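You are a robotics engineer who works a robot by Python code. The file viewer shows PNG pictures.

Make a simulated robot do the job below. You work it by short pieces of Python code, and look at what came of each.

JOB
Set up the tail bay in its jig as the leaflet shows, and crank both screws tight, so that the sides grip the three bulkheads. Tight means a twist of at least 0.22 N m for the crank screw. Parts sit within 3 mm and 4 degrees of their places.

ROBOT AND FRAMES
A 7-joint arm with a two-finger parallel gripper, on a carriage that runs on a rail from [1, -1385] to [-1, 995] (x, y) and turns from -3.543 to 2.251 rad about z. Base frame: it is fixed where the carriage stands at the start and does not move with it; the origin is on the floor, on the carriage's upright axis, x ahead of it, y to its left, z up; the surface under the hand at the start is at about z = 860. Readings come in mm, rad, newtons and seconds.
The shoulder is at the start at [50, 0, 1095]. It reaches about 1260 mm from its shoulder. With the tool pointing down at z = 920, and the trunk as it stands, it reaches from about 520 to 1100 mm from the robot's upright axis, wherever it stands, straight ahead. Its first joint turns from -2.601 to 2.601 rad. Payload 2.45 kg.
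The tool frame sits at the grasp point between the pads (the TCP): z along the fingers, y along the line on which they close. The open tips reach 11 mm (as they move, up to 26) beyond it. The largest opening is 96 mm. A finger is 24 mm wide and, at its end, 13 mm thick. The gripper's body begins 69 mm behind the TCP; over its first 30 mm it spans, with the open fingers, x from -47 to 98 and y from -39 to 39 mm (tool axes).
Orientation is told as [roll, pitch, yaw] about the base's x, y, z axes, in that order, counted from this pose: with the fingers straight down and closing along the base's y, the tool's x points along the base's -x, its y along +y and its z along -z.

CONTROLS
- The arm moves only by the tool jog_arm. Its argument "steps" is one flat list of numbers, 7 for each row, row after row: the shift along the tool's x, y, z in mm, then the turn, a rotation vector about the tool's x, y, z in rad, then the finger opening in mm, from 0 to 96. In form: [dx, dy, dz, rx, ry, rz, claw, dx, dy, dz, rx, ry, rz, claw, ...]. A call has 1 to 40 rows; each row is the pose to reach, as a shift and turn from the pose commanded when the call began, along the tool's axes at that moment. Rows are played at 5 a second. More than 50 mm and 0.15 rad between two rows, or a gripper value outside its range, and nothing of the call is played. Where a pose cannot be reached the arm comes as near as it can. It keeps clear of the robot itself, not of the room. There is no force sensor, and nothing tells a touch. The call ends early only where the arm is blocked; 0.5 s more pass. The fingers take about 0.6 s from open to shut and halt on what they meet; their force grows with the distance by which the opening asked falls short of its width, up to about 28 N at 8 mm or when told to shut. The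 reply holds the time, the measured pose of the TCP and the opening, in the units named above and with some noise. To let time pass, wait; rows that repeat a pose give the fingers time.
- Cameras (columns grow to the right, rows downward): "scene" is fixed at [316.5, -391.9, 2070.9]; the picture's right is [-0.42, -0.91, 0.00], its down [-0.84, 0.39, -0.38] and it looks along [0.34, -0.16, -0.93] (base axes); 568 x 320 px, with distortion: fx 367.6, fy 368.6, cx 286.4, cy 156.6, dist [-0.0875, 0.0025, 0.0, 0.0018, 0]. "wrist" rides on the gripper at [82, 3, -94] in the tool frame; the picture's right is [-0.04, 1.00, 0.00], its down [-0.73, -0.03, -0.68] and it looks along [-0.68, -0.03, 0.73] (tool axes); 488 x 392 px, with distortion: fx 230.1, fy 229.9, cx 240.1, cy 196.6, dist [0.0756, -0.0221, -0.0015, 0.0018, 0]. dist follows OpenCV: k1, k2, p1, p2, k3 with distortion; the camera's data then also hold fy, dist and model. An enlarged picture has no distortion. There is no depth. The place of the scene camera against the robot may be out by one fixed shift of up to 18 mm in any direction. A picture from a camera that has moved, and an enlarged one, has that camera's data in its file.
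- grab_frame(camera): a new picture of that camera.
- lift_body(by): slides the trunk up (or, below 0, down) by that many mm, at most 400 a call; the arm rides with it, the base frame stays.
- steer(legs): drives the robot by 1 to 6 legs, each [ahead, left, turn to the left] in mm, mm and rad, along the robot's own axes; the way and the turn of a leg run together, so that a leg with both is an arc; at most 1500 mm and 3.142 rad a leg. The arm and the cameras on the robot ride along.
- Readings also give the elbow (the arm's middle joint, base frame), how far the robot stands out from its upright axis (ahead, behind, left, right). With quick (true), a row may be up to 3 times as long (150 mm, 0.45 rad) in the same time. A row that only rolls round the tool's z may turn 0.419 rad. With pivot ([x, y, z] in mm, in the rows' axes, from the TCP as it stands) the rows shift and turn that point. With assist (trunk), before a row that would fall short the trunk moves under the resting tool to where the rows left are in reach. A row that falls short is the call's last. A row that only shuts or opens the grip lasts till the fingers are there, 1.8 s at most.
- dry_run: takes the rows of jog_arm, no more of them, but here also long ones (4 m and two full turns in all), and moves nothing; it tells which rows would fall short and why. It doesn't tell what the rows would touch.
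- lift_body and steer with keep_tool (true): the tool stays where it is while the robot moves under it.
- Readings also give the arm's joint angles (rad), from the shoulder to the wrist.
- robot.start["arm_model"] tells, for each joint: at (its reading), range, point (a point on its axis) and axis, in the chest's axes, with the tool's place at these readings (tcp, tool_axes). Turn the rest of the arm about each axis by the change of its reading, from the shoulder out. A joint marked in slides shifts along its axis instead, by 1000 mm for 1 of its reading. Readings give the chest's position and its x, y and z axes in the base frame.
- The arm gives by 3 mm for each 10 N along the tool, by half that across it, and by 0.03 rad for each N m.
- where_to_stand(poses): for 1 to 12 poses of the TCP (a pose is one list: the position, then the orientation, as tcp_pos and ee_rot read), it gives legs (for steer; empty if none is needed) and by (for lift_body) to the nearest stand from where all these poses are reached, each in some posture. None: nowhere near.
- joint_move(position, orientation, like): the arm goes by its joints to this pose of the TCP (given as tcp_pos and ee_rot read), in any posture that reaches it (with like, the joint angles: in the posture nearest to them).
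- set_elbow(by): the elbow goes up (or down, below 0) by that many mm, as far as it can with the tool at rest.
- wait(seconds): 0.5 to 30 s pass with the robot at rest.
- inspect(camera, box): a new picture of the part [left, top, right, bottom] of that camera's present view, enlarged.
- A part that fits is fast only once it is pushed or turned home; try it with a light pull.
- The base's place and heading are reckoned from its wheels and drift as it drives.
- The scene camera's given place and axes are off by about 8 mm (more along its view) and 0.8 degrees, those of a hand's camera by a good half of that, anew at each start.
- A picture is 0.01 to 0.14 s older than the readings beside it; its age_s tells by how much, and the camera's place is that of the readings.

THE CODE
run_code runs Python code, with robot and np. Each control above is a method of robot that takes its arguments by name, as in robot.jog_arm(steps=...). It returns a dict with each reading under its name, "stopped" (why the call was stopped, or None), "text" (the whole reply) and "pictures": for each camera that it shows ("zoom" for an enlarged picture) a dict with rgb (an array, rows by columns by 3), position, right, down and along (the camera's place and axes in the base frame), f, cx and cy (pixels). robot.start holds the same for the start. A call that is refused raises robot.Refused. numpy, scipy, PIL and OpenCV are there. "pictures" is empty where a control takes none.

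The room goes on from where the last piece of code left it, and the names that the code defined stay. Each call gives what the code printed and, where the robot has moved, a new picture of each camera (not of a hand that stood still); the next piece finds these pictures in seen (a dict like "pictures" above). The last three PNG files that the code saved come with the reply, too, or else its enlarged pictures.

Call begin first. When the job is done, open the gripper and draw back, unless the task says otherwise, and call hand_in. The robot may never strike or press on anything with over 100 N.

Request:
begin()

```text
The code runs in /workdir/runs/start0.
t: 0.0
tcp_pos: [725.3, -210.2, 1140.1]
ee_rot: [-0.001, 0.001, 0.0]
gripper_width: 95.8
joint angles: [0.302, 1.927, 0.148, 0.145, 0.0, -1.927, -0.302]
elbow: [635.6, -181.9, 1326.2]
trunk travel left (down, up): [-600.0, 110.0]
robot x, y, heading: [-0.1, 0.1, -0.004]
stands out: [771.0, 267.0, 1205.0, 1595.0]
chest position: [0.7, -0.5, 1095.0]
chest axes: [[1.0, 0.0, 0.0], [0.0, 1.0, 0.0], [0.0, 0.0, 1.0]]
at 0 s; pictures: scene, wrist
```

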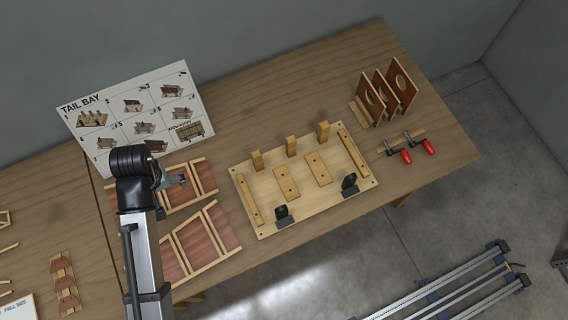

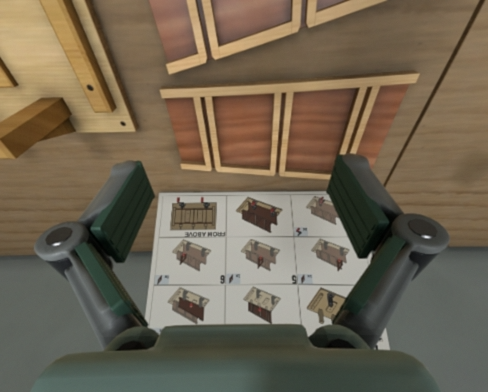

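```python
import json
print({k:v for k,v in robot.start.items() if k not in ('pictures',)})
from PIL import Image
def save(p,name,scale=1):
    im=Image.fromarray(p['rgb'])
    if scale!=1: im=im.resize((int(im.width*scale),int(im.height*scale)),Image.LANCZOS)
    im.save(name)
r=robot.inspect(camera='scene',box=[45,50,225,185])
print(r['text'])
save(r['pictures']['zoom'],'a.png')
print({k:v for k,v in r['pictures']['zoom'].items() if k!='rgb'}, r['pictures']['zoom']['rgb'].shape)
r=robot.inspect(camera='scene',box=[220,100,390,250])
save(r['pictures']['zoom'],'b.png')
r=robot.inspect(camera='scene',box=[335,45,455,175])
save(r['pictures']['zoom'],'c.png')
```

```text
{'stopped': None, 'text': 't: 0.0\ntcp_pos: [725.3, -210.2, 1140.1]\nee_rot: [-0.001, 0.001, 0.0]\ngripper_width: 95.8\njoint angles: [0.302, 1.927, 0.148, 0.145, 0.0, -1.927, -0.302]\nelbow: [635.6, -181.9, 1326.2]\ntrunk travel left (down, up): [-600.0, 110.0]\nrobot x, y, heading: [-0.1, 0.1, -0.004]\nstands out: [771.0, 267.0, 1205.0, 1595.0]\nchest position: [0.7, -0.5, 1095.0]\nchest axes: [[1.0, 0.0, 0.0], [0.0, 1.0, 0.0], [0.0, 0.0, 1.0]]', 't': 0.0, 'tcp_pos': [725.3, -210.2, 1140.1], 'ee_rot': [-0.001, 0.001, 0.0], 'gripper_width': 95.8, 'joint angles': [0.302, 1.927, 0.148, 0.145, 0.0, -1.927, -0.302], 'elbow': [635.6, -181.9, 1326.2], 'trunk travel left (down, up)': [-600.0, 110.0], 'robot x, y, heading': [-0.1, 0.1, -0.004], 'stands out': [771.0, 267.0, 1205.0, 1595.0], 'chest position': [0.7, -0.5, 1095.0], 'chest axes': [[1.0, 0.0, 0.0], [0.0, 1.0, 0.0], [0.0, 0.0, 1.0]], 'arm_model': {'at': [0.30247, 1.92737, 0.14835, 0.14556, 0.0, -1.92737, -0.30247], 'range': [[-2.56563, 2.56563], [0.66323, 2.40855], [0.0, 0.29671], [0.0, 0.29671], [-2.86234, 2.86234], [-2.00713, 2.00713], [-3.00197, 3.00197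]], 'point': [[50.0, 0.0, -130.0], [50.0, 0.0, 0.0], [486.9, -136.3, 170.5], [634.9, -182.5, 228.3], [634.9, -182.5, 228.3], [724.4, -210.4, 263.2], [724.4, -210.4, 198.2]], 'axis': [[0.0, 0.0, -1.0], [-0.2979, -0.9546, 0.0], [0.8945, -0.2791, 0.3491], [0.8945, -0.2791, 0.3491], [0.8945, -0.2791, 0.3491], [-0.2979, -0.9546, 0.0001], [0.0, 0.0, -1.0]], 'slides': [False, False, True, True, False, False, False], 'tcp': [724.4, -210.4, 46.6], 'tool_axes': [[-1.0, 0.0, 0.0], [0.0, 1.0, 0.0], [0.0, 0.0, -1.0]]}}
2.25 times; it has an f, cx and cy of its own
{'position': array([ 316.5, -391.9, 2070.9]), 'right': array([-0.4168, -0.909 ,  0.    ]), 'down': array([-0.8423,  0.3862, -0.3761]), 'along': array([ 0.3419, -0.1568, -0.9266]), 'f': 827.7, 'cx': 640.5, 'cy': 252.3, 'age_s': 0.037} (319, 568, 3)
at 0 s; pictures: a.png, b.png, c.png
```

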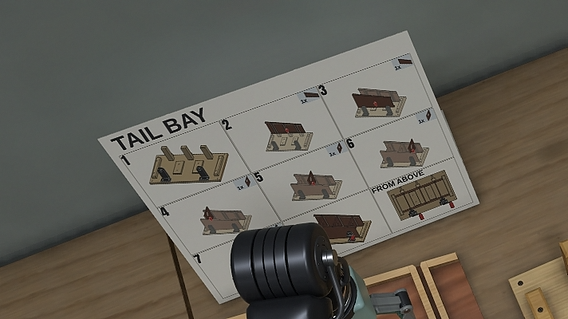

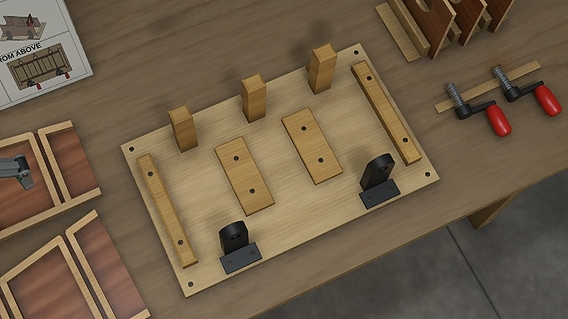

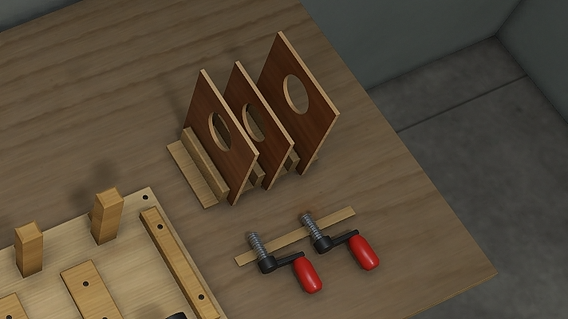

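```python
r=robot.inspect(camera='wrist',box=[150,185,275,285])
save(r['pictures']['zoom'],'a.png',2)
print({k:v for k,v in r['pictures']['zoom'].items() if k!='rgb'}, r['pictures']['zoom']['rgb'].shape)
r=robot.inspect(camera='wrist',box=[225,185,350,285])
save(r['pictures']['zoom'],'b.png',2)
r=robot.inspect(camera='scene',box=[100,60,210,150])
save(r['pictures']['zoom'],'c.png',2)
```

```text
{'position': array([ 643.2, -207.7, 1234.7]), 'right': array([ 0.0394,  0.9992, -0.001 ]), 'down': array([ 0.7336, -0.0282,  0.6791]), 'along': array([ 0.6784, -0.0274, -0.7342]), 'f': 905.1, 'cx': 351.1, 'cy': 46.1, 'age_s': 0.028} (392, 488, 3)
at 0 s; pictures: a.png, b.png, c.png
```

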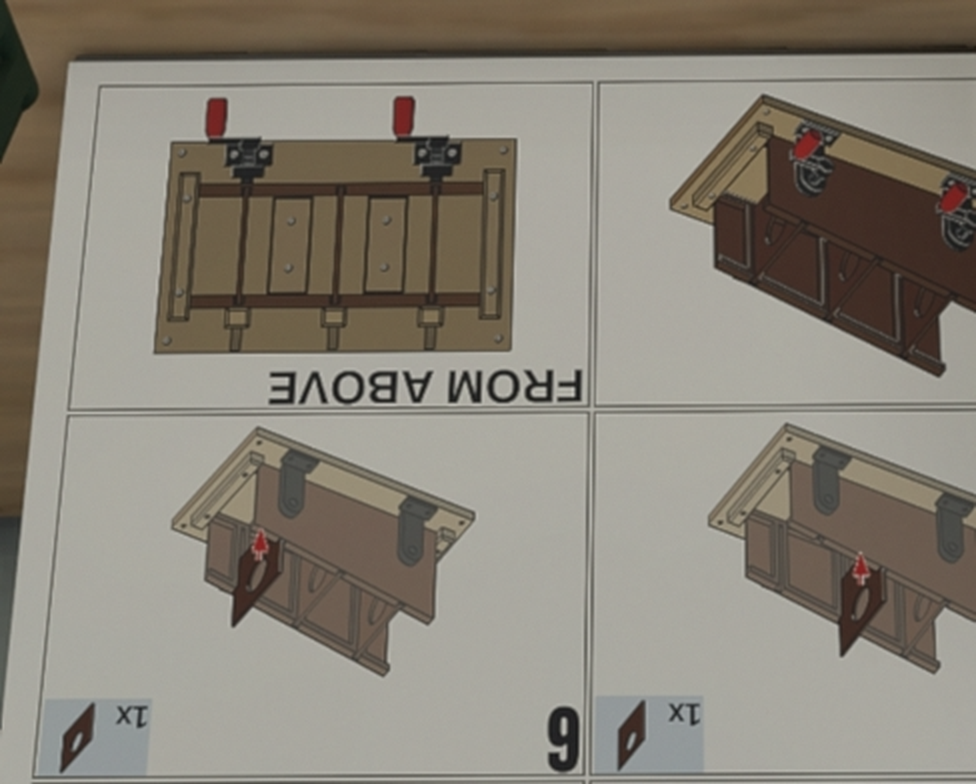

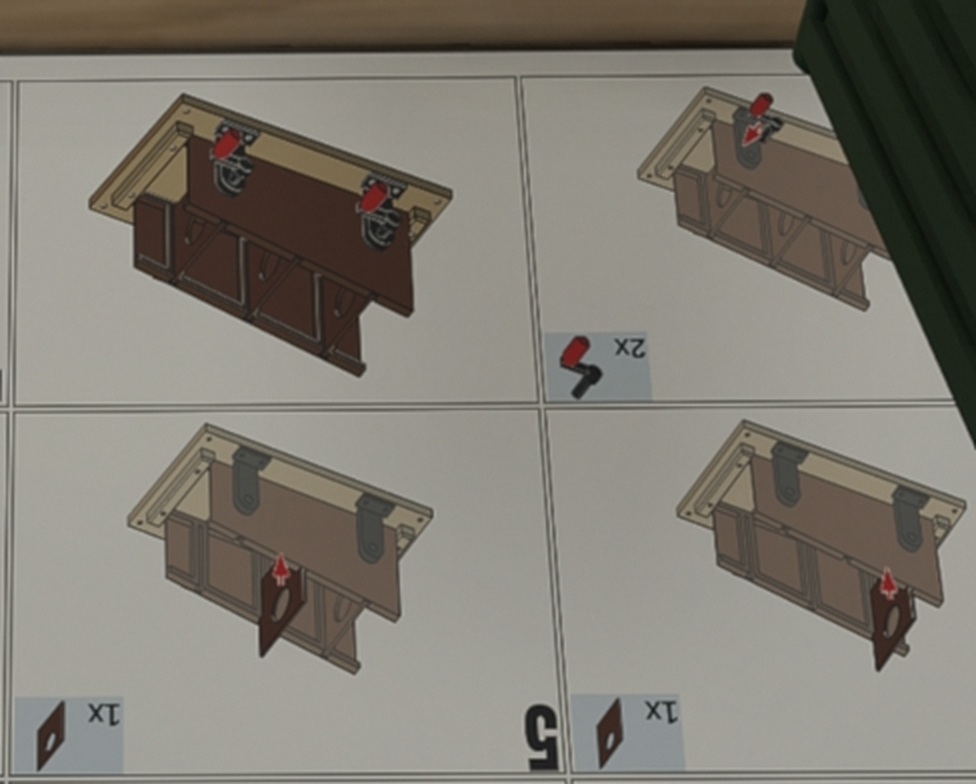

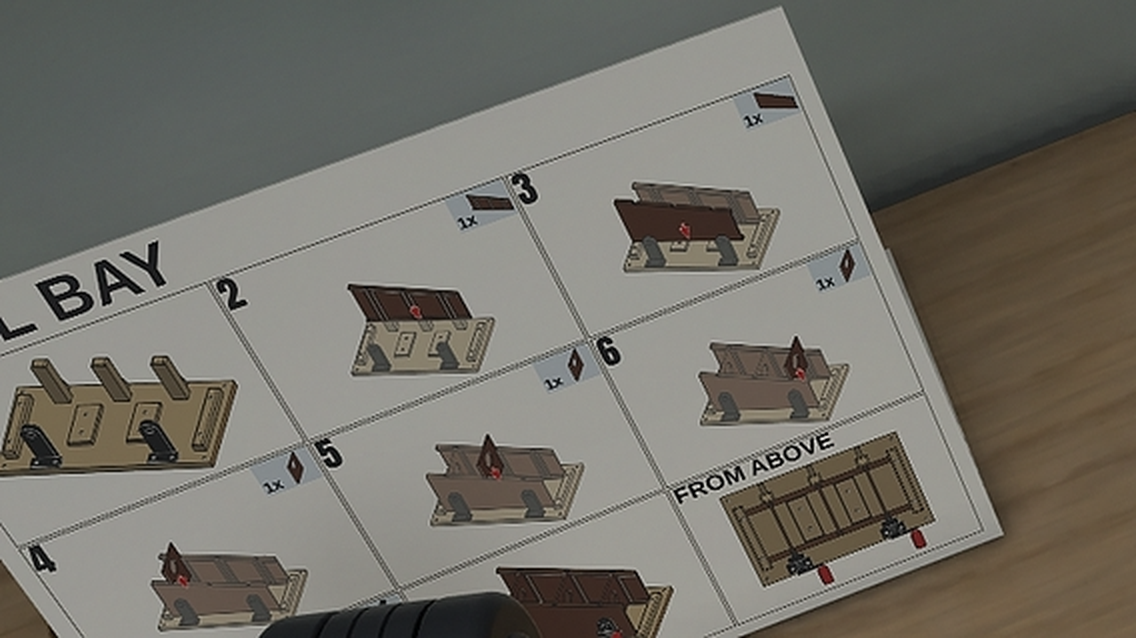

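```python
import cv2, time
from scipy.spatial.transform import Rotation as Rot, Slerp
from scipy.optimize import least_squares
from PIL import ImageDraw
np.set_printoptions(precision=3,suppress=True,linewidth=160)
R0=np.diag([-1.,1,-1])
def rpy2R(r): return Rot.from_euler('xyz',r).as_matrix()@R0
def R2rpy(R): return Rot.from_matrix(R@R0.T).as_euler('xyz')
def camR(p): return np.array([p['right'],p['down'],p['along']],float).T
def camK(p): return np.array([[p['f'],0,p['cx']],[0,p.get('fy',p['f']),p['cy']],[0,0,1.]])
def camD(p): return np.array(p.get('dist',[0,0,0,0,0]),float)
def ray(p,u,v):
    n=cv2.undistortPoints(np.array([[[u,v]]],float),camK(p),camD(p))[0,0]
    d=camR(p)@np.array([n[0],n[1],1.]); return np.array(p['position'],float),d/np.linalg.norm(d)
def hit(p,u,v,z,ax=2):
    o,d=ray(p,u,v); return o+d*(z-o[ax])/d[ax]
def proj(p,X):
    X=np.atleast_2d(np.array(X,float)); Xc=(X-np.array(p['position']))@camR(p)
    uv,_=cv2.projectPoints(Xc,np.zeros(3),np.zeros(3),camK(p),camD(p)); return uv[:,0]
def tri(obs):
    A=np.zeros((3,3));b=np.zeros(3)
    for p,u,v in obs:
        o,d=ray(p,u,v);M=np.eye(3)-np.outer(d,d);A+=M;b+=M@o
    X=np.linalg.solve(A,b)
    return X,[float(np.linalg.norm(np.cross(X-ray(p,u,v)[0],ray(p,u,v)[1]))) for p,u,v in obs]
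s=robot.grab_frame(camera='scene')['pictures']['scene']
w=robot.grab_frame(camera='wrist')['pictures']['wrist']
print({k:v for k,v in s.items() if k!='rgb'});print({k:v for k,v in w.items() if k!='rgb'})
for n,(u,v) in dict(jigBL=(228,168),jigBR=(341,120),jigFR=(378,184),jigFL=(259,240),tabBR=(381,17),tabFR=(481,157),scr1=(388,150),scr2=(411,140),leafBR=(215,136),leafBL=(100,178),bulk=(380,118),s1=(205,157),s1b=(219,192),s2=(217,200),s2b=(242,249)).items():
    print(n,hit(s,u,v,860))
print(hit(w,161,89,865),hit(w,419,73,865),hit(w,137,131,870))
save(s,'a.png',2.5);save(w,'b.png',2)
```

```text
{'position': array([ 316.5, -391.9, 2070.9]), 'right': array([-0.417, -0.909,  0.   ]), 'down': array([-0.842,  0.386, -0.376]), 'along': array([ 0.342, -0.157, -0.927]), 'f': 367.6, 'cx': 286.4, 'cy': 156.6, 'fy': 368.6, 'dist': array([-0.087,  0.003,  0.   ,  0.002,  0.   ]), 'model': 'radial', 'age_s': 0.037}
{'position': array([ 643.2, -207.7, 1234.7]), 'right': array([ 0.039,  0.999, -0.001]), 'down': array([ 0.734, -0.028,  0.679]), 'along': array([ 0.678, -0.027, -0.734]), 'f': 230.1, 'cx': 240.1, 'cy': 196.6, 'fy': 229.9, 'dist': array([ 0.076, -0.022, -0.002,  0.002,  0.   ]), 'model': 'radial', 'age_s': 0.028}
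jigBL [ 809.759 -391.835  860.   ]
jigBR [ 811.8  -841.99  860.  ]
jigFR [ 537.996 -842.792  860.   ]
jigFL [ 533.74  -392.791  860.   ]
tabBR [ 1180.535 -1234.088   860.   ]
tabFR [  467.022 -1239.208   860.   ]
scr1 [ 634.107 -939.964  860.   ]
scr2 [  632.961 -1037.766   860.   ]
leafBR [ 945.713 -393.355  860.   ]
leafBL [965.772  41.653 860.   ]
bulk [ 758.728 -979.131  860.   ]
s1 [ 883.134 -331.777  860.   ]
s1b [ 740.857 -331.615  860.   ]
s2 [ 717.196 -315.252  860.   ]
s2b [ 529.827 -330.911  860.   ]
[ 759.867 -331.97   865.   ] [757.019  40.089 865.   ] [ 823.124 -389.179  870.   ]
at 0 s; pictures: a.png, b.png
```

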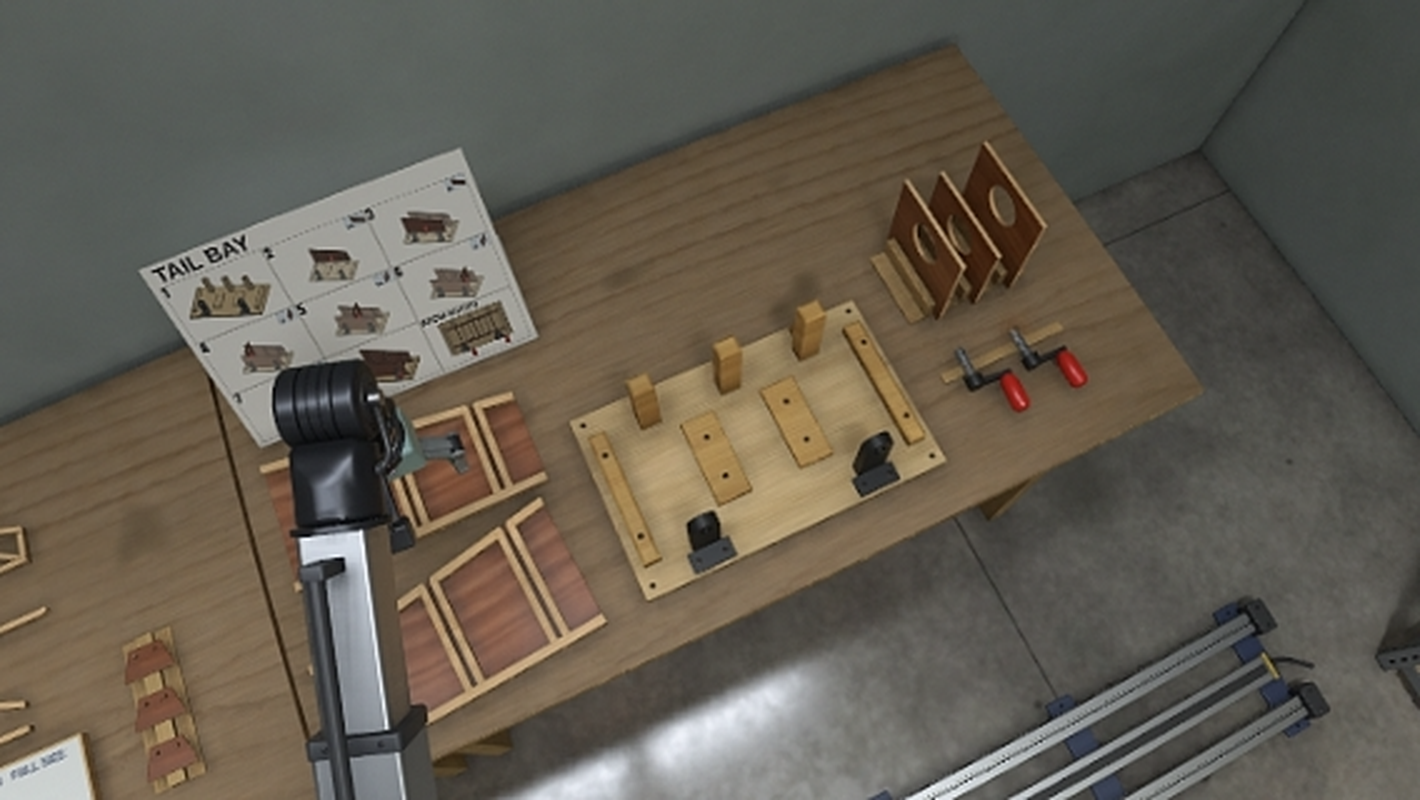

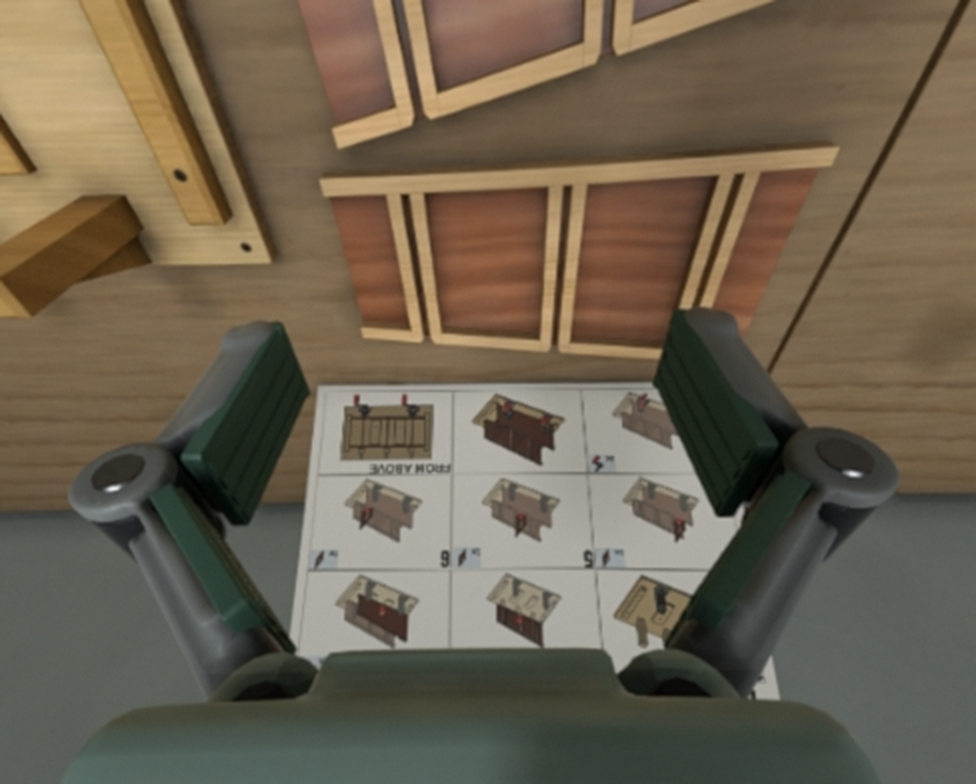

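```python
class S: pass
st=S()
def upd(r,sync=True):
    st.r=r; st.p=np.array(r['tcp_pos'],float); st.R=rpy2R(r['ee_rot']); st.w=r['gripper_width']; st.q=np.array(r['joint angles'])
    if sync: st.cp=st.p.copy(); st.cR=st.R.copy()
def show(r=None):
    r=r or st.r
    print('t',r['t'],'p',r['tcp_pos'],'rot',r['ee_rot'],'w',r['gripper_width'],'q',r['joint angles'],'stop',r['stopped'], 'err',(st.p-st.cp).round(1), Rot.from_matrix(st.R@st.cR.T).as_rotvec().round(3))
st.g=96.
def rows_for(poses,p0,R0_):
    out=[]
    for p,R,g in poses:
        out+=list(R0_.T@(np.array(p)-p0))+list(Rot.from_matrix(R0_.T@R).as_rotvec())+[float(g)]
    return [float(x) for x in out]
def interp(p0,Ra,p1,Rb,g,step=40,rstep=0.12):
    rv=Rot.from_matrix(Ra.T@Rb).as_rotvec()
    n=max(1,int(np.ceil(max(np.linalg.norm(p1-p0)/step,np.linalg.norm(rv)/rstep))))
    return [(p0+(p1-p0)*i/n,Ra@Rot.from_rotvec(rv*i/n).as_matrix(),g) for i in range(1,n+1)]
def play(poses,quiet=False,**kw):
    for i in range(0,len(poses),40):
        ch=poses[i:i+40]
        r=robot.jog_arm(steps=rows_for(ch,st.cp,st.cR),**kw)
        st.g=ch[-1][2]
        if r['stopped']:
            print('STOPPED',r['text']); upd(r,True); return r
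        st.cp=np.array(ch[-1][0],float); st.cR=ch[-1][1].copy(); upd(r,False)
    if not quiet: show()
    return r
def move(p=None,R=None,g=None,step=40,rstep=0.12,hold=0,quiet=False,**kw):
    p=st.cp.copy() if p is None else np.array(p,float)
    R=st.cR if R is None else (np.array(R) if np.shape(R)==(3,3) else rpy2R(R))
    g=st.g if g is None else g
    ps=interp(st.cp,st.cR,p,R,g,step,rstep)
    return play(ps+[ps[-1]]*hold,quiet=quiet,**kw)
def rel(d,**kw): return move(st.cp+np.array(d,float),**kw)
def dry(wps):
    ps=[(np.array(p,float),(np.array(R) if np.shape(R)==(3,3) else rpy2R(R)),st.g) for p,R in wps]
    r=robot.dry_run(steps=rows_for(ps,st.cp,st.cR)); print(r['text']); return r
def grab(c='wrist'): return robot.grab_frame(camera=c)['pictures'][c]
def zoom(c,box): return robot.inspect(camera=c,box=[int(b) for b in box])['pictures']['zoom']
upd(robot.wait(seconds=0.5)); show()
r=move([780,-170,1150],[0,-0.35,0])
print(r['text']); print(r['pictures'].keys())
```

```text
t 0.5 p [725.4, -210.2, 1140.0] rot [-0.001, 0.001, 0.0] w 95.8 q [0.302, 1.927, 0.148, 0.145, 0.0, -1.927, -0.302] stop None err [0. 0. 0.] [0. 0. 0.]
t 1.7 p [778.9, -170.6, 1151.9] rot [-0.003, -0.351, 0.0] w 95.8 q [0.253, 1.939, 0.134, 0.131, 0.086, -1.599, -0.236] stop None err [-1.1 -0.6  1.9] [-0.003 -0.001 -0.001]
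t: 1.7
tcp_pos: [778.9, -170.6, 1151.9]
ee_rot: [-0.003, -0.351, 0.0]
gripper_width: 95.8
joint angles: [0.253, 1.939, 0.134, 0.131, 0.086, -1.599, -0.236]
elbow: [615.2, -146.0, 1321.0]
joints allow a turn about the tool's z of: [3.142, -2.618]
trunk travel left (down, up): [-600.0, 110.0]
robot x, y, heading: [-0.1, 0.1, -0.004]
stands out: [796.0, 267.0, 1205.0, 1595.0]
chest position: [0.7, -0.6, 1095.0]
chest axes: [[1.0, 0.0, 0.0], [0.0, 1.0, 0.0], [0.0, 0.0, 1.0]]
dict_keys([])
at 2 s; pictures: scene, wrist
```

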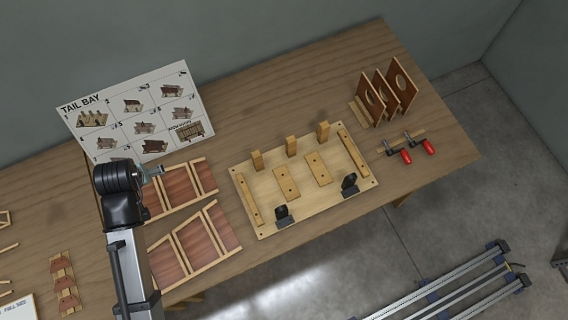

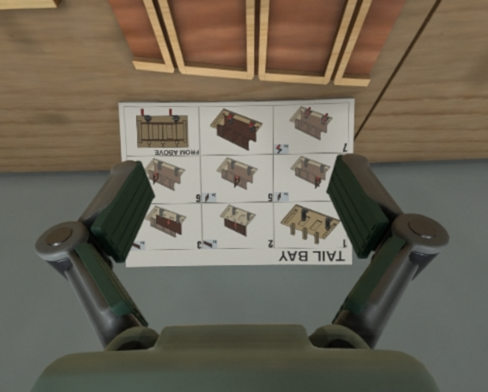

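```python
def zr(box):
    z=zoom('wrist',box); return np.ascontiguousarray(z['rgb'][::-1,::-1])
def sheet(ims,name,cols=2,scale=1.5):
    ims=[i['rgb'] if isinstance(i,dict) else i for i in ims]
    h=max(i.shape[0] for i in ims);w=max(i.shape[1] for i in ims);rows=(len(ims)+cols-1)//cols
    o=np.zeros((rows*h,cols*w,3),np.uint8)
    for k,i in enumerate(ims): o[(k//cols)*h:(k//cols)*h+i.shape[0],(k%cols)*w:(k%cols)*w+i.shape[1]]=i
    save({'rgb':o},name,scale)
sheet([zr([270,195,350,255]),zr([195,195,275,255]),zr([125,195,205,255]),zr([270,145,350,205])],'a.png')
sheet([zr([195,145,275,205]),zr([125,145,205,205]),zr([272,98,352,158]),zr([198,98,278,158])],'b.png')
sheet([zr([120,98,200,158])],'c.png',1,2)
```

```text
at 2 s; pictures: a.png, b.png, c.png
```

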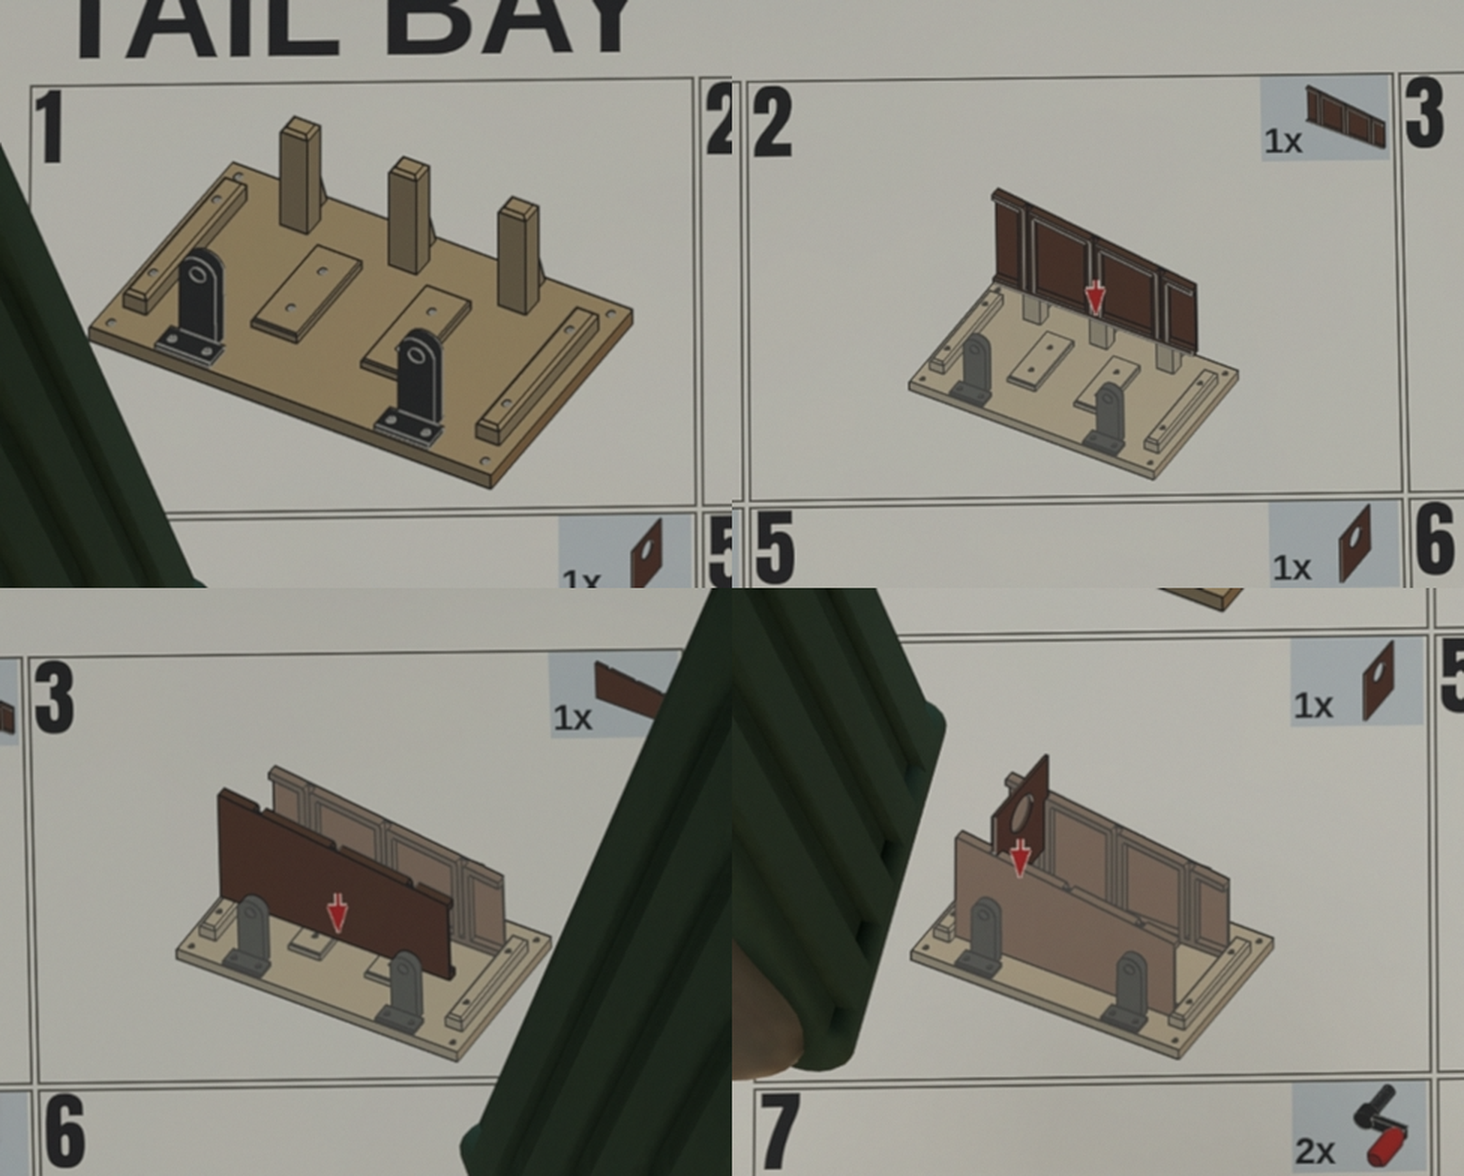

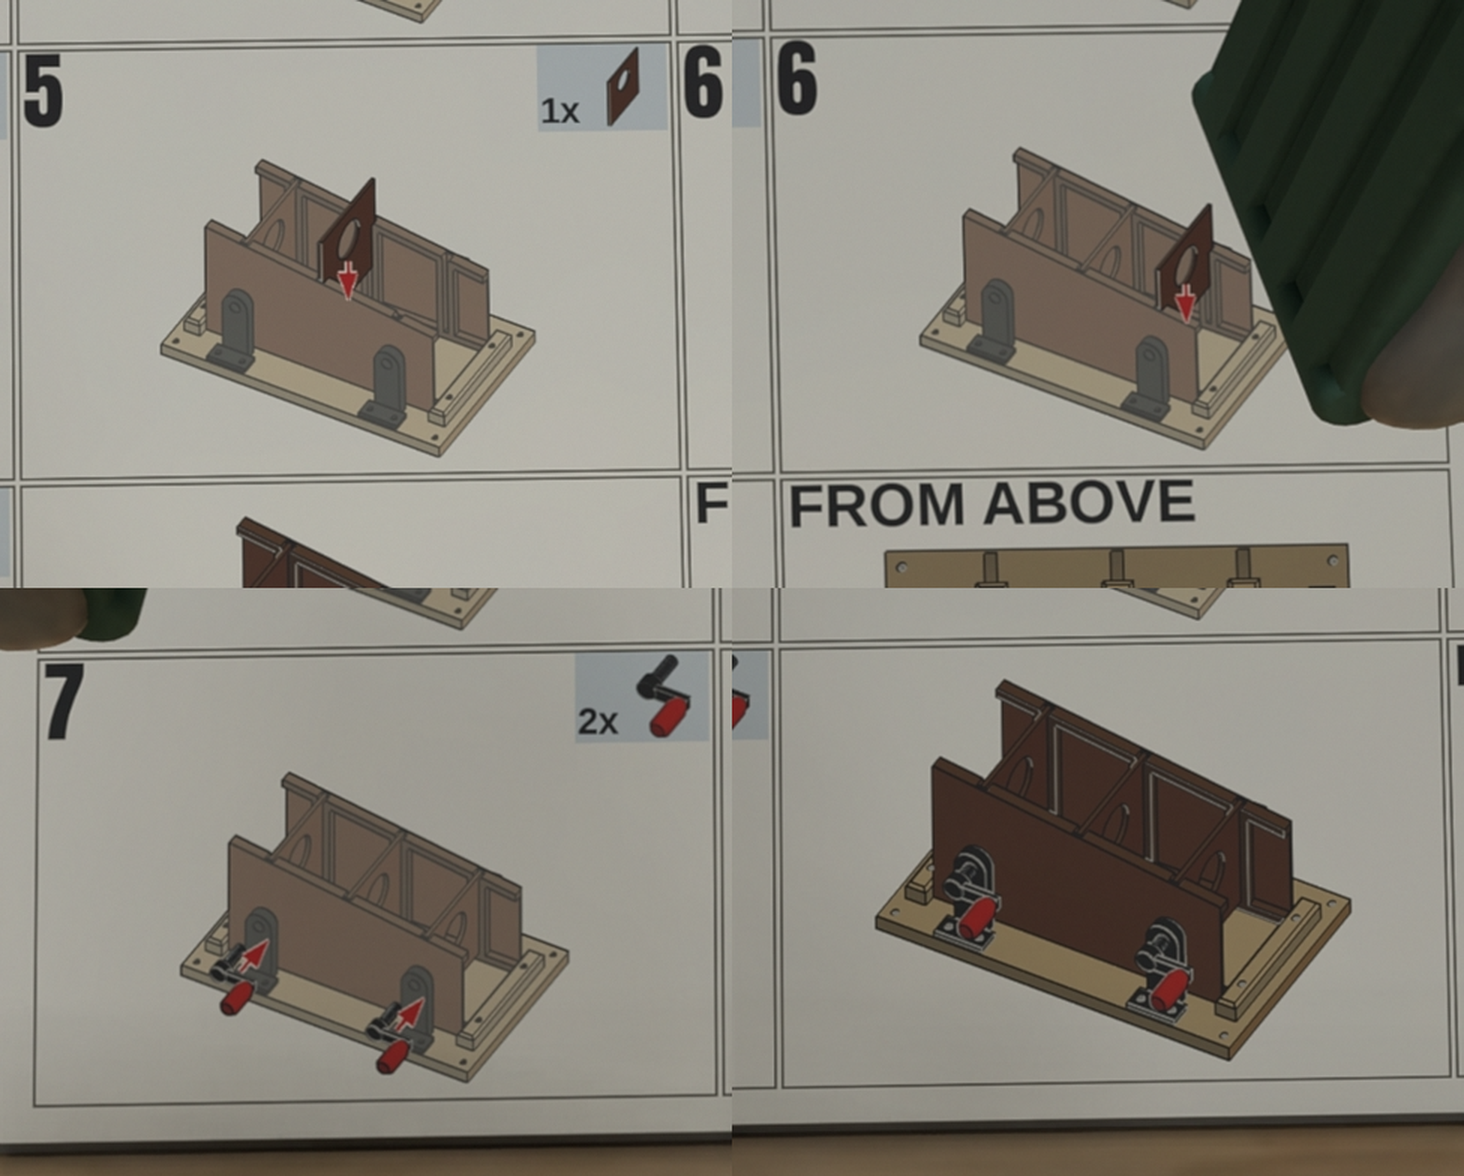

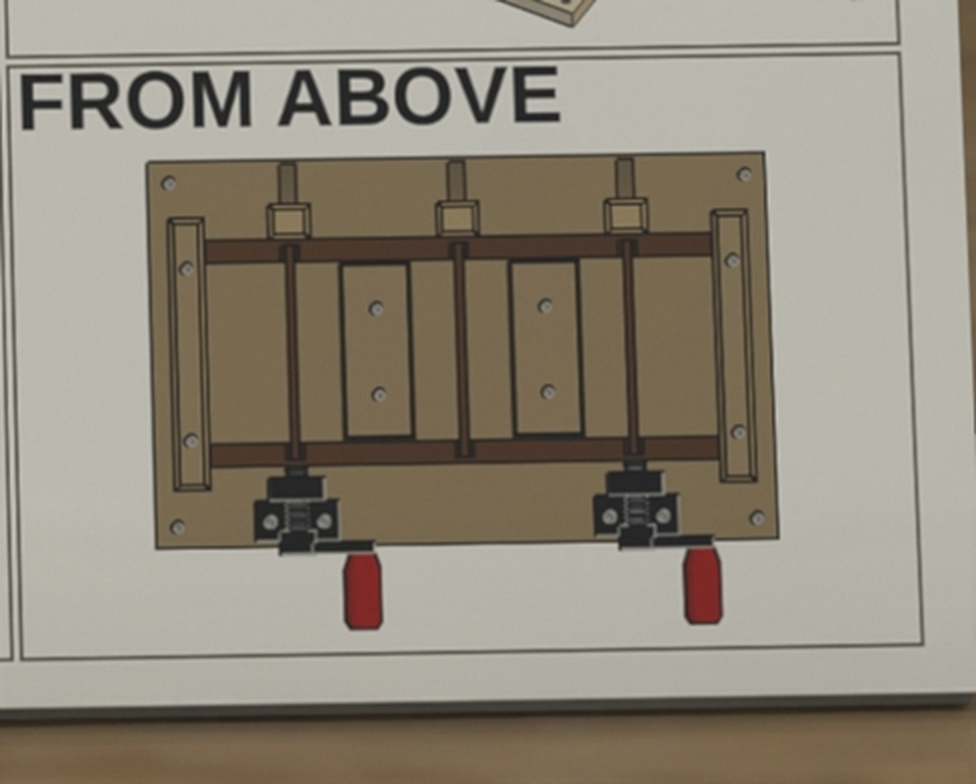

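```python
move([725,-210,1160],[0,0,0])
r=robot.steer(legs=[[0,-400,0]]); print(r['text']); upd(r)
```

```text
t 2.9 p [724.1, -209.1, 1162.0] rot [0.005, -0.007, 0.002] w 95.8 q [0.304, 1.953, 0.152, 0.148, 0.009, -1.95, -0.3] stop None err [-0.9  0.9  2. ] [ 0.005 -0.007  0.002]
t: 5.5
tcp_pos: [721.7, -614.1, 1162.0]
ee_rot: [0.0, 0.0, -0.007]
gripper_width: 95.8
joint angles: [0.302, 1.953, 0.152, 0.148, 0.0, -1.951, -0.302]
elbow: [634.0, -586.2, 1340.5]
trunk travel left (down, up): [-600.0, 110.0]
robot x, y, heading: [2.1, -396.1, -0.003]
stands out: [771.0, 267.0, 1606.0, 1196.0]
chest position: [0.1, -400.6, 1095.2]
chest axes: [[1.0, -0.0072, -0.0002], [0.0072, 1.0, 0.0], [0.0002, 0.0, 1.0]]
at 6 s; pictures: scene, wrist
```

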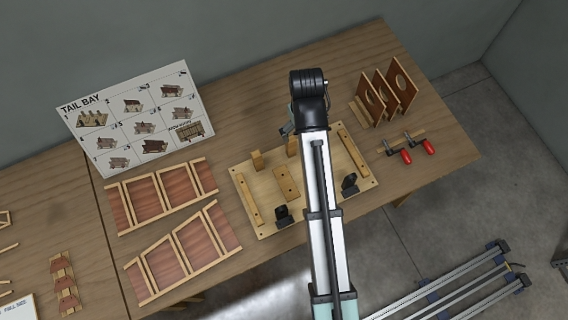

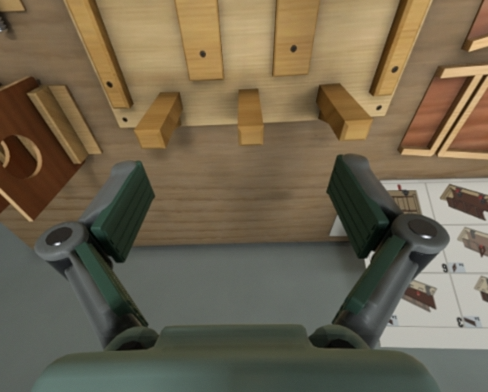

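```python
views=[]
def snap(tag=None):
    r=robot.grab_frame(camera='wrist'); p=r['pictures']['wrist']
    return p
r=robot.grab_frame(camera='wrist'); print(r.keys(), r['text'])
CAMP=np.array([82,3,-94.])
def lookpose(T,d,rpy,ang=0.35):
    R=rpy2R(rpy); v=np.array([-np.sin(ang),0,np.cos(ang)])
    return np.array(T,float)-R@(CAMP+d*v),R
T=[675,-617,875]
for rpy in ([0,0,0],[0,0.3,0],[0,0,1.57],[0,0,-1.57],[0,0,2.6],[0,-0.3,0.7],[0,-0.3,-0.7]):
    p,R=lookpose(T,360,rpy); print(rpy,p); dry([(p,R)])
```

```text
dict_keys(['stopped', 'text', 'taken', 'pictures']) taken
[0, 0, 0] [ 633.557 -620.    1119.174]
every row is in reach
[0, 0.3, 0] [ 707.566 -620.    1120.516]
would fall short: row 1 (row 1: joint 6 at its end (1 is at the shoulder); short by 28.0 mm and 0.209 rad; no clear posture reaches the last pose from here; it does with the tool turned by [0.0, -0.262, 0.0] rad about the base axes; with assist the robot looks for a place from which the rows are in reach)
[0, 0, 1.57] [ 677.967 -658.446 1119.174]
every row is in reach
[0, 0, -1.57] [ 671.967 -575.559 1119.174]
every row is in reach
[0, 0, 2.6] [ 712.059 -635.793 1119.174]
every row is in reach
[0, -0.3, 0.7] [ 591.461 -691.286 1096.021]
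every row is in reach
[0, -0.3, -0.7] [ 587.596 -547.303 1096.021]
every row is in reach
at 6 s; pictures: scene, wrist
```

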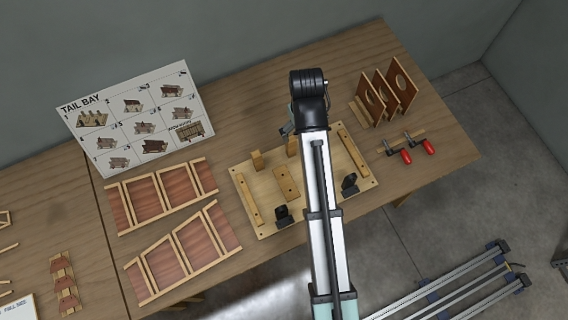

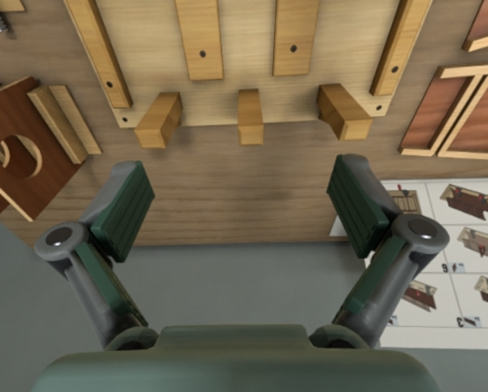

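```python
def settle(t=0.6):
    r=robot.wait(seconds=t); upd(r,False); return r
def snap():
    settle(0.6); p=grab('wrist'); p['tp']=st.p.copy(); p['tR']=st.R.copy(); return p
views=[]
for rpy,d in (([0,0,0],360),([0,-0.3,0.7],360),([0,0,1.57],360),([0,0,2.6],340),([0,0,1.3],330),([0,-0.3,-0.7],360),([0,0,-1.57],360),([0,0,-2.5],340)):
    p,R=lookpose(T,d,rpy)
    if rpy==[0,-0.3,-0.7]: move([640,-620,1120],[0,0,0],quiet=True)
    move(p,R); views.append(snap()); show()
sheet(views,'a.png',3,1)
```

```text
t 6.9 p [635.4, -620.8, 1117.4] rot [0.0, -0.003, 0.002] w 95.8 q [0.354, 1.936, 0.106, 0.103, 0.0, -1.934, -0.361] stop None err [ 1.8 -0.8 -1.8] [ 0.    -0.003  0.002]
t 7.5 p [635.4, -620.7, 1117.5] rot [0.0, -0.002, 0.002] w 95.8 q [0.354, 1.937, 0.106, 0.103, 0.0, -1.934, -0.361] stop None err [ 1.8 -0.7 -1.7] [ 0.    -0.002  0.002]
t 9.3 p [593.0, -690.9, 1095.3] rot [-0.002, -0.303, 0.7] w 95.8 q [0.586, 1.906, 0.087, 0.084, 0.3, -1.81, -1.21] stop None err [ 1.5  0.4 -0.7] [ 0.    -0.004 -0.001]
t 9.9 p [592.9, -691.1, 1095.3] rot [0.0, -0.304, 0.699] w 95.8 q [0.586, 1.906, 0.086, 0.084, 0.3, -1.81, -1.206] stop None err [ 1.4  0.2 -0.7] [ 0.003 -0.003 -0.001]
t 12.3 p [681.1, -657.6, 1118.8] rot [0.0, 0.004, 1.572] w 95.8 q [0.38, 1.911, 0.133, 0.129, -0.003, -1.909, -1.958] stop None err [ 3.1  0.8 -0.4] [-0.004 -0.     0.002]
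t 12.9 p [681.1, -657.6, 1119.0] rot [-0.001, 0.004, 1.57] w 95.8 q [0.38, 1.911, 0.133, 0.129, -0.003, -1.909, -1.957] stop None err [ 3.1  0.8 -0.2] [-0.004 -0.001  0.   ]
t 15.1 p [705.4, -633.1, 1099.9] rot [0.003, 0.004, 2.599] w 95.8 q [0.332, 1.878, 0.136, 0.134, -0.003, -1.876, -2.941] stop None err [-0.8 -0.8 -0.5] [-0.005 -0.002 -0.001]
t 15.7 p [705.3, -632.9, 1099.8] rot [0.003, 0.004, 2.599] w 95.8 q [0.332, 1.878, 0.136, 0.134, -0.003, -1.876, -2.939] stop None err [-0.9 -0.6 -0.6] [-0.005 -0.002 -0.001]
t 18.4 p [671.6, -648.9, 1089.4] rot [0.0, 0.001, 1.298] w 95.8 q [0.372, 1.878, 0.122, 0.119, -0.002, -1.876, -1.677] stop None err [ 2.  -1.1 -1.6] [-0.001  0.    -0.002]
t 19.0 p [671.6, -648.8, 1089.4] rot [0.0, 0.001, 1.3] w 95.8 q [0.372, 1.878, 0.122, 0.119, -0.002, -1.876, -1.679] stop None err [ 2.  -1.  -1.6] [-0.001  0.     0.   ]
t 23.6 p [588.6, -546.5, 1095.6] rot [0.001, -0.302, -0.704] w 95.8 q [0.204, 1.962, 0.042, 0.04, -0.141, -1.693, 0.456] stop None err [ 1.   0.8 -0.4] [-0.001 -0.002 -0.004]
t 24.2 p [588.3, -546.7, 1095.5] rot [-0.001, -0.302, -0.704] w 95.8 q [0.204, 1.962, 0.042, 0.04, -0.143, -1.693, 0.456] stop None err [ 0.7  0.6 -0.5] [-0.002 -0.001 -0.004]
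t 26.3 p [673.8, -576.7, 1118.7] rot [-0.002, 0.001, -1.567] w 95.8 q [0.269, 1.925, 0.117, 0.115, 0.002, -1.927, 1.292] stop None err [ 1.8 -1.1 -0.5] [0.001 0.002 0.003]
t 26.9 p [673.7, -576.7, 1118.6] rot [-0.002, 0.001, -1.565] w 95.8 q [0.269, 1.925, 0.117, 0.115, 0.002, -1.927, 1.29] stop None err [ 1.7 -1.1 -0.6] [0.001 0.002 0.005]
t 29.0 p [702.6, -593.7, 1100.4] rot [0.003, 0.004, -2.5] w 95.8 q [0.283, 1.885, 0.129, 0.126, 0.002, -1.88, 2.21] stop None err [1.7 0.2 0. ] [-0.    -0.005 -0.   ]
t 29.6 p [702.6, -593.5, 1100.3] rot [0.003, 0.004, -2.498] w 95.8 q [0.283, 1.887, 0.127, 0.126, 0.002, -1.88, 2.208] stop None err [ 1.7  0.4 -0.1] [-0.    -0.005  0.002]
at 30 s; pictures: scene, wrist, a.png
```

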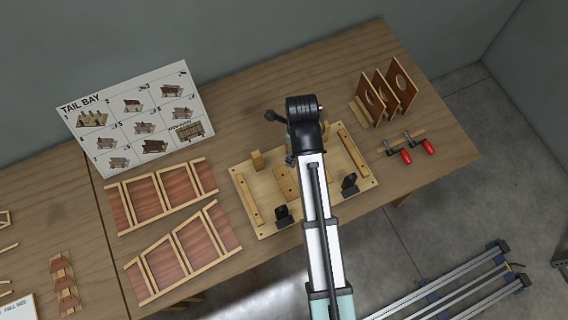

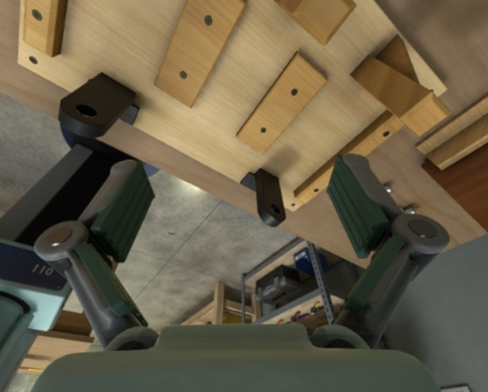

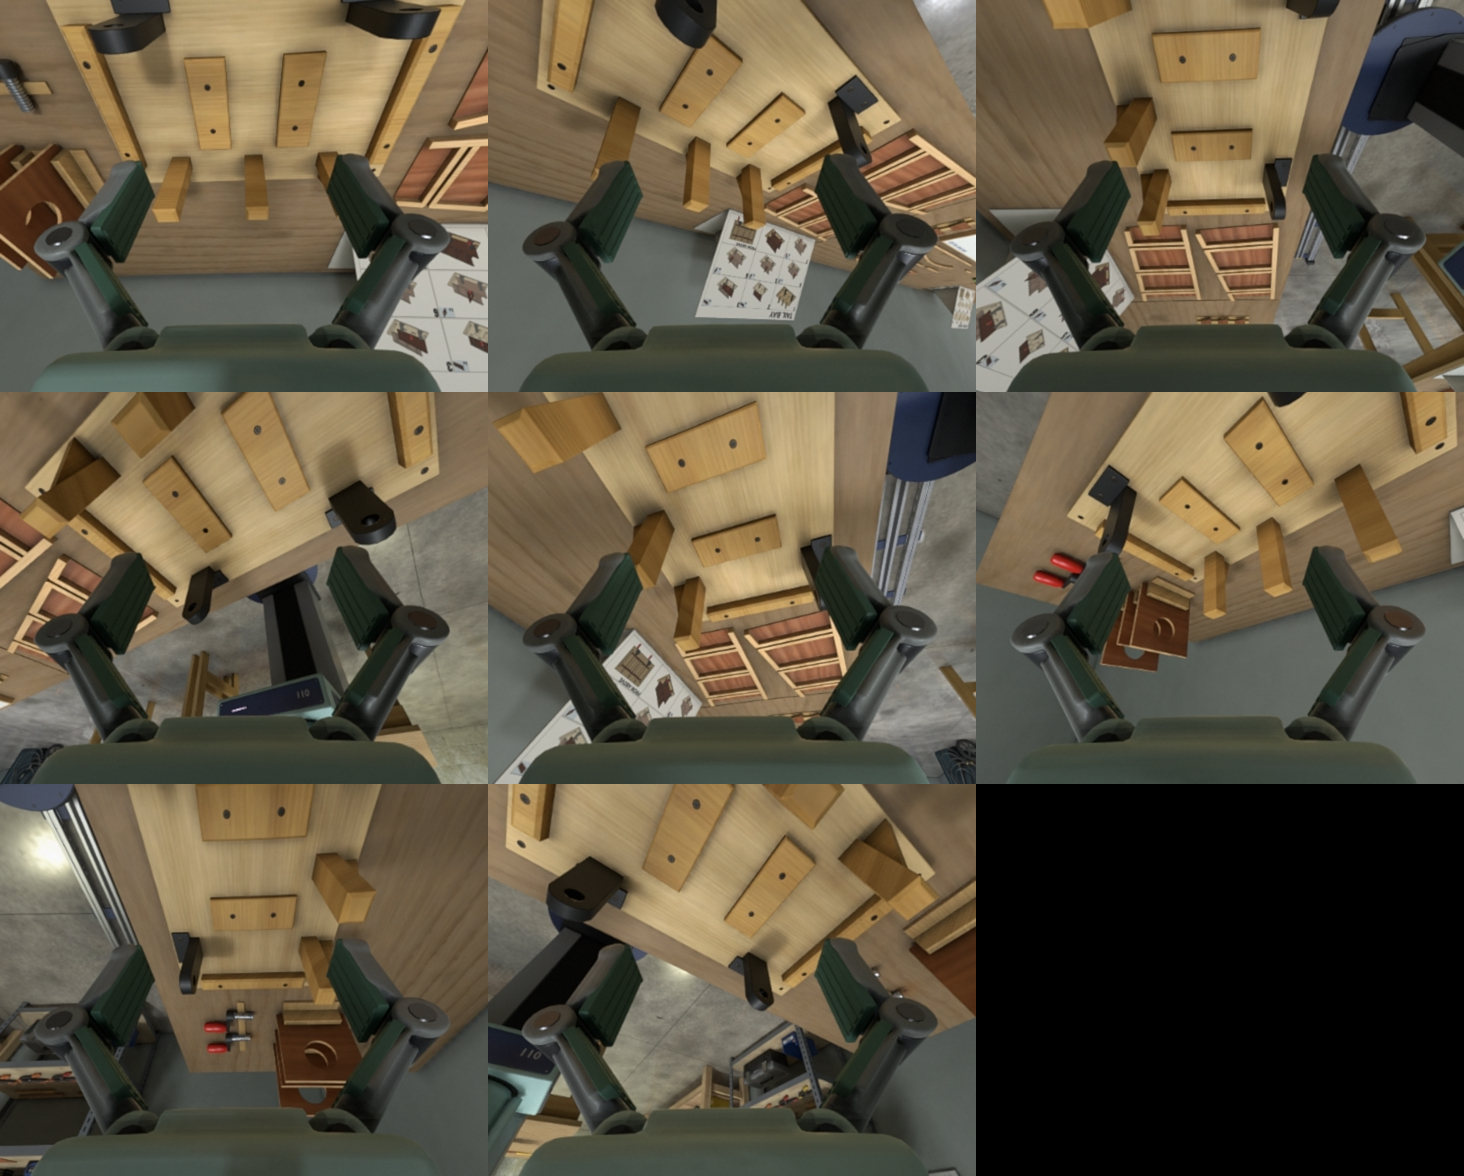

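```python
def blob(p,uv,rad=7,dbg=False):
    g=p['rgb'].astype(float); s=g[...,0]*0.7+g[...,1]*0.3
    u,v=uv; u0,v0=int(round(u)),int(round(v))
    if u0<rad or v0<rad or u0>=s.shape[1]-rad or v0>=s.shape[0]-rad: return None
    sm=cv2.GaussianBlur(s,(0,0),1.2)-cv2.GaussianBlur(s,(0,0),4)
    w=sm[v0-rad:v0+rad+1,u0-rad:u0+rad+1]; i,j=np.unravel_index(np.argmin(w),w.shape)
    u1,v1=u0-rad+j,v0-rad+i; r2=7
    if u1<r2 or v1<r2 or u1>=s.shape[1]-r2 or v1>=s.shape[0]-r2: return None
    w=s[v1-r2:v1+r2+1,u1-r2:u1+r2+1]; bg=np.median(w); mn=w[r2-1:r2+2,r2-1:r2+2].min()
    if bg-mn<25: return None
    wt=np.clip((bg-w)/(bg-mn),0,1); m=(wt>0.4).astype(np.uint8)
    n,lab=cv2.connectedComponents(m); l=lab[r2,r2]
    if l==0: return None
    m=(lab==l)
    if m[0].any() or m[-1].any() or m[:,0].any() or m[:,-1].any(): return None
    m=cv2.dilate(m.astype(np.uint8),np.ones((3,3)))>0
    wt=np.clip(wt-0.15,0,0.7)*m; yy,xx=np.mgrid[-r2:r2+1,-r2:r2+1]
    return np.array([u1+(wt*xx).sum()/wt.sum(),v1+(wt*yy).sum()/wt.sum()])
for a,b in (((208,88),(1229-976,58)),((213,131),(1182-976,60)),((302,83),(1231-976,148)),((294,128),(1193-976,148))):
    print(tri([(views[0],*a),(views[2],*b)]))
for v in views[:3]:
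    print(v['tR'].T@(v['position']-v['tp']), (v['tR'].T@camR(v)).T.ravel())
```

```text
(array([ 663.25 , -667.339,  872.87 ]), [1.493774184529749, 1.4937741845296242])
(array([ 723.212, -668.133,  878.145]), [0.5229413532180843, 0.5229413532182665])
(array([ 660.884, -540.057,  876.336]), [0.6840524954968198, 0.6840524954966719])
(array([ 723.944, -542.829,  877.051]), [0.2851041485251708, 0.2851041485252585])
[ 81.807   1.664 -94.964] [-0.041  0.999  0.001 -0.733 -0.029 -0.68  -0.679 -0.029  0.734]
[ 82.418   2.196 -93.351] [-0.042  0.999  0.001 -0.735 -0.03  -0.678 -0.677 -0.029  0.735]
[ 82.579   3.841 -93.674] [-0.042  0.999 -0.    -0.734 -0.031 -0.679 -0.678 -0.028  0.734]
at 30 s; pictures: none, as the robot has not moved
```

```python
A=np.vstack([np.hstack([v['tR'],np.eye(3)]) for v in views]); b=np.hstack([v['position']-v['tp'] for v in views])
x=np.linalg.lstsq(A,b,rcond=1e-2)[0]; print(x,(A@x-b).reshape(-1,3))
for v in views: print(v['tR'].T@(v['position']-v['tp']))
C=np.array([693,-604.5,0]); yaw=-0.02
def jig(x,y,z): return np.array([C[0]+x*np.cos(yaw)-y*np.sin(yaw),C[1]+x*np.sin(yaw)+y*np.cos(yaw),z])
dots=[jig(a*31,b*63,877) for a in(-1,1) for b in (-1,1)]+[jig(a*63,b*201,890) for a in(-1,1) for b in (-1,1)]+[jig(a*125,b*212,872) for a in(-1,1) for b in (-1,1)]
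obs=[];ims=[]
for i,v in enumerate(views):
    im=v['rgb'].copy()
    for j,X in enumerate(dots):
        uv=proj(v,X)[0]
        if not(0<uv[0]<488 and 0<uv[1]<392): continue
        cv2.circle(im,tuple(int(round(a)) for a in uv),7,(0,0,255),1)
        q=blob(v,uv)
        if q is not None:
            obs.append((i,j,q)); cv2.circle(im,tuple(int(round(a)) for a in q),1,(0,255,0),-1)
    ims.append(im)
sheet(ims,'a.png',3,1.2)
```

```text
[ 82.186   3.305 -92.74    0.631  -0.563   1.099] [[ 0.253  1.078 -1.126]
 [ 0.227  0.547  0.584]
 [ 1.168 -0.174  0.163]
 [-0.868 -0.2    0.576]
 [ 0.087 -0.98  -1.18 ]
 [-0.607  0.37   0.393]
 [-0.854 -0.45  -0.286]
 [ 0.594 -0.189  0.876]]
[ 81.807   1.664 -94.964]
[ 82.418   2.196 -93.351]
[ 82.579   3.841 -93.674]
[ 83.659   2.843 -93.258]
[ 81.64    2.892 -95.018]
[ 80.499   3.395 -92.953]
[ 82.067   4.787 -94.128]
[ 81.992   3.626 -92.962]
at 30 s; pictures: a.png
```

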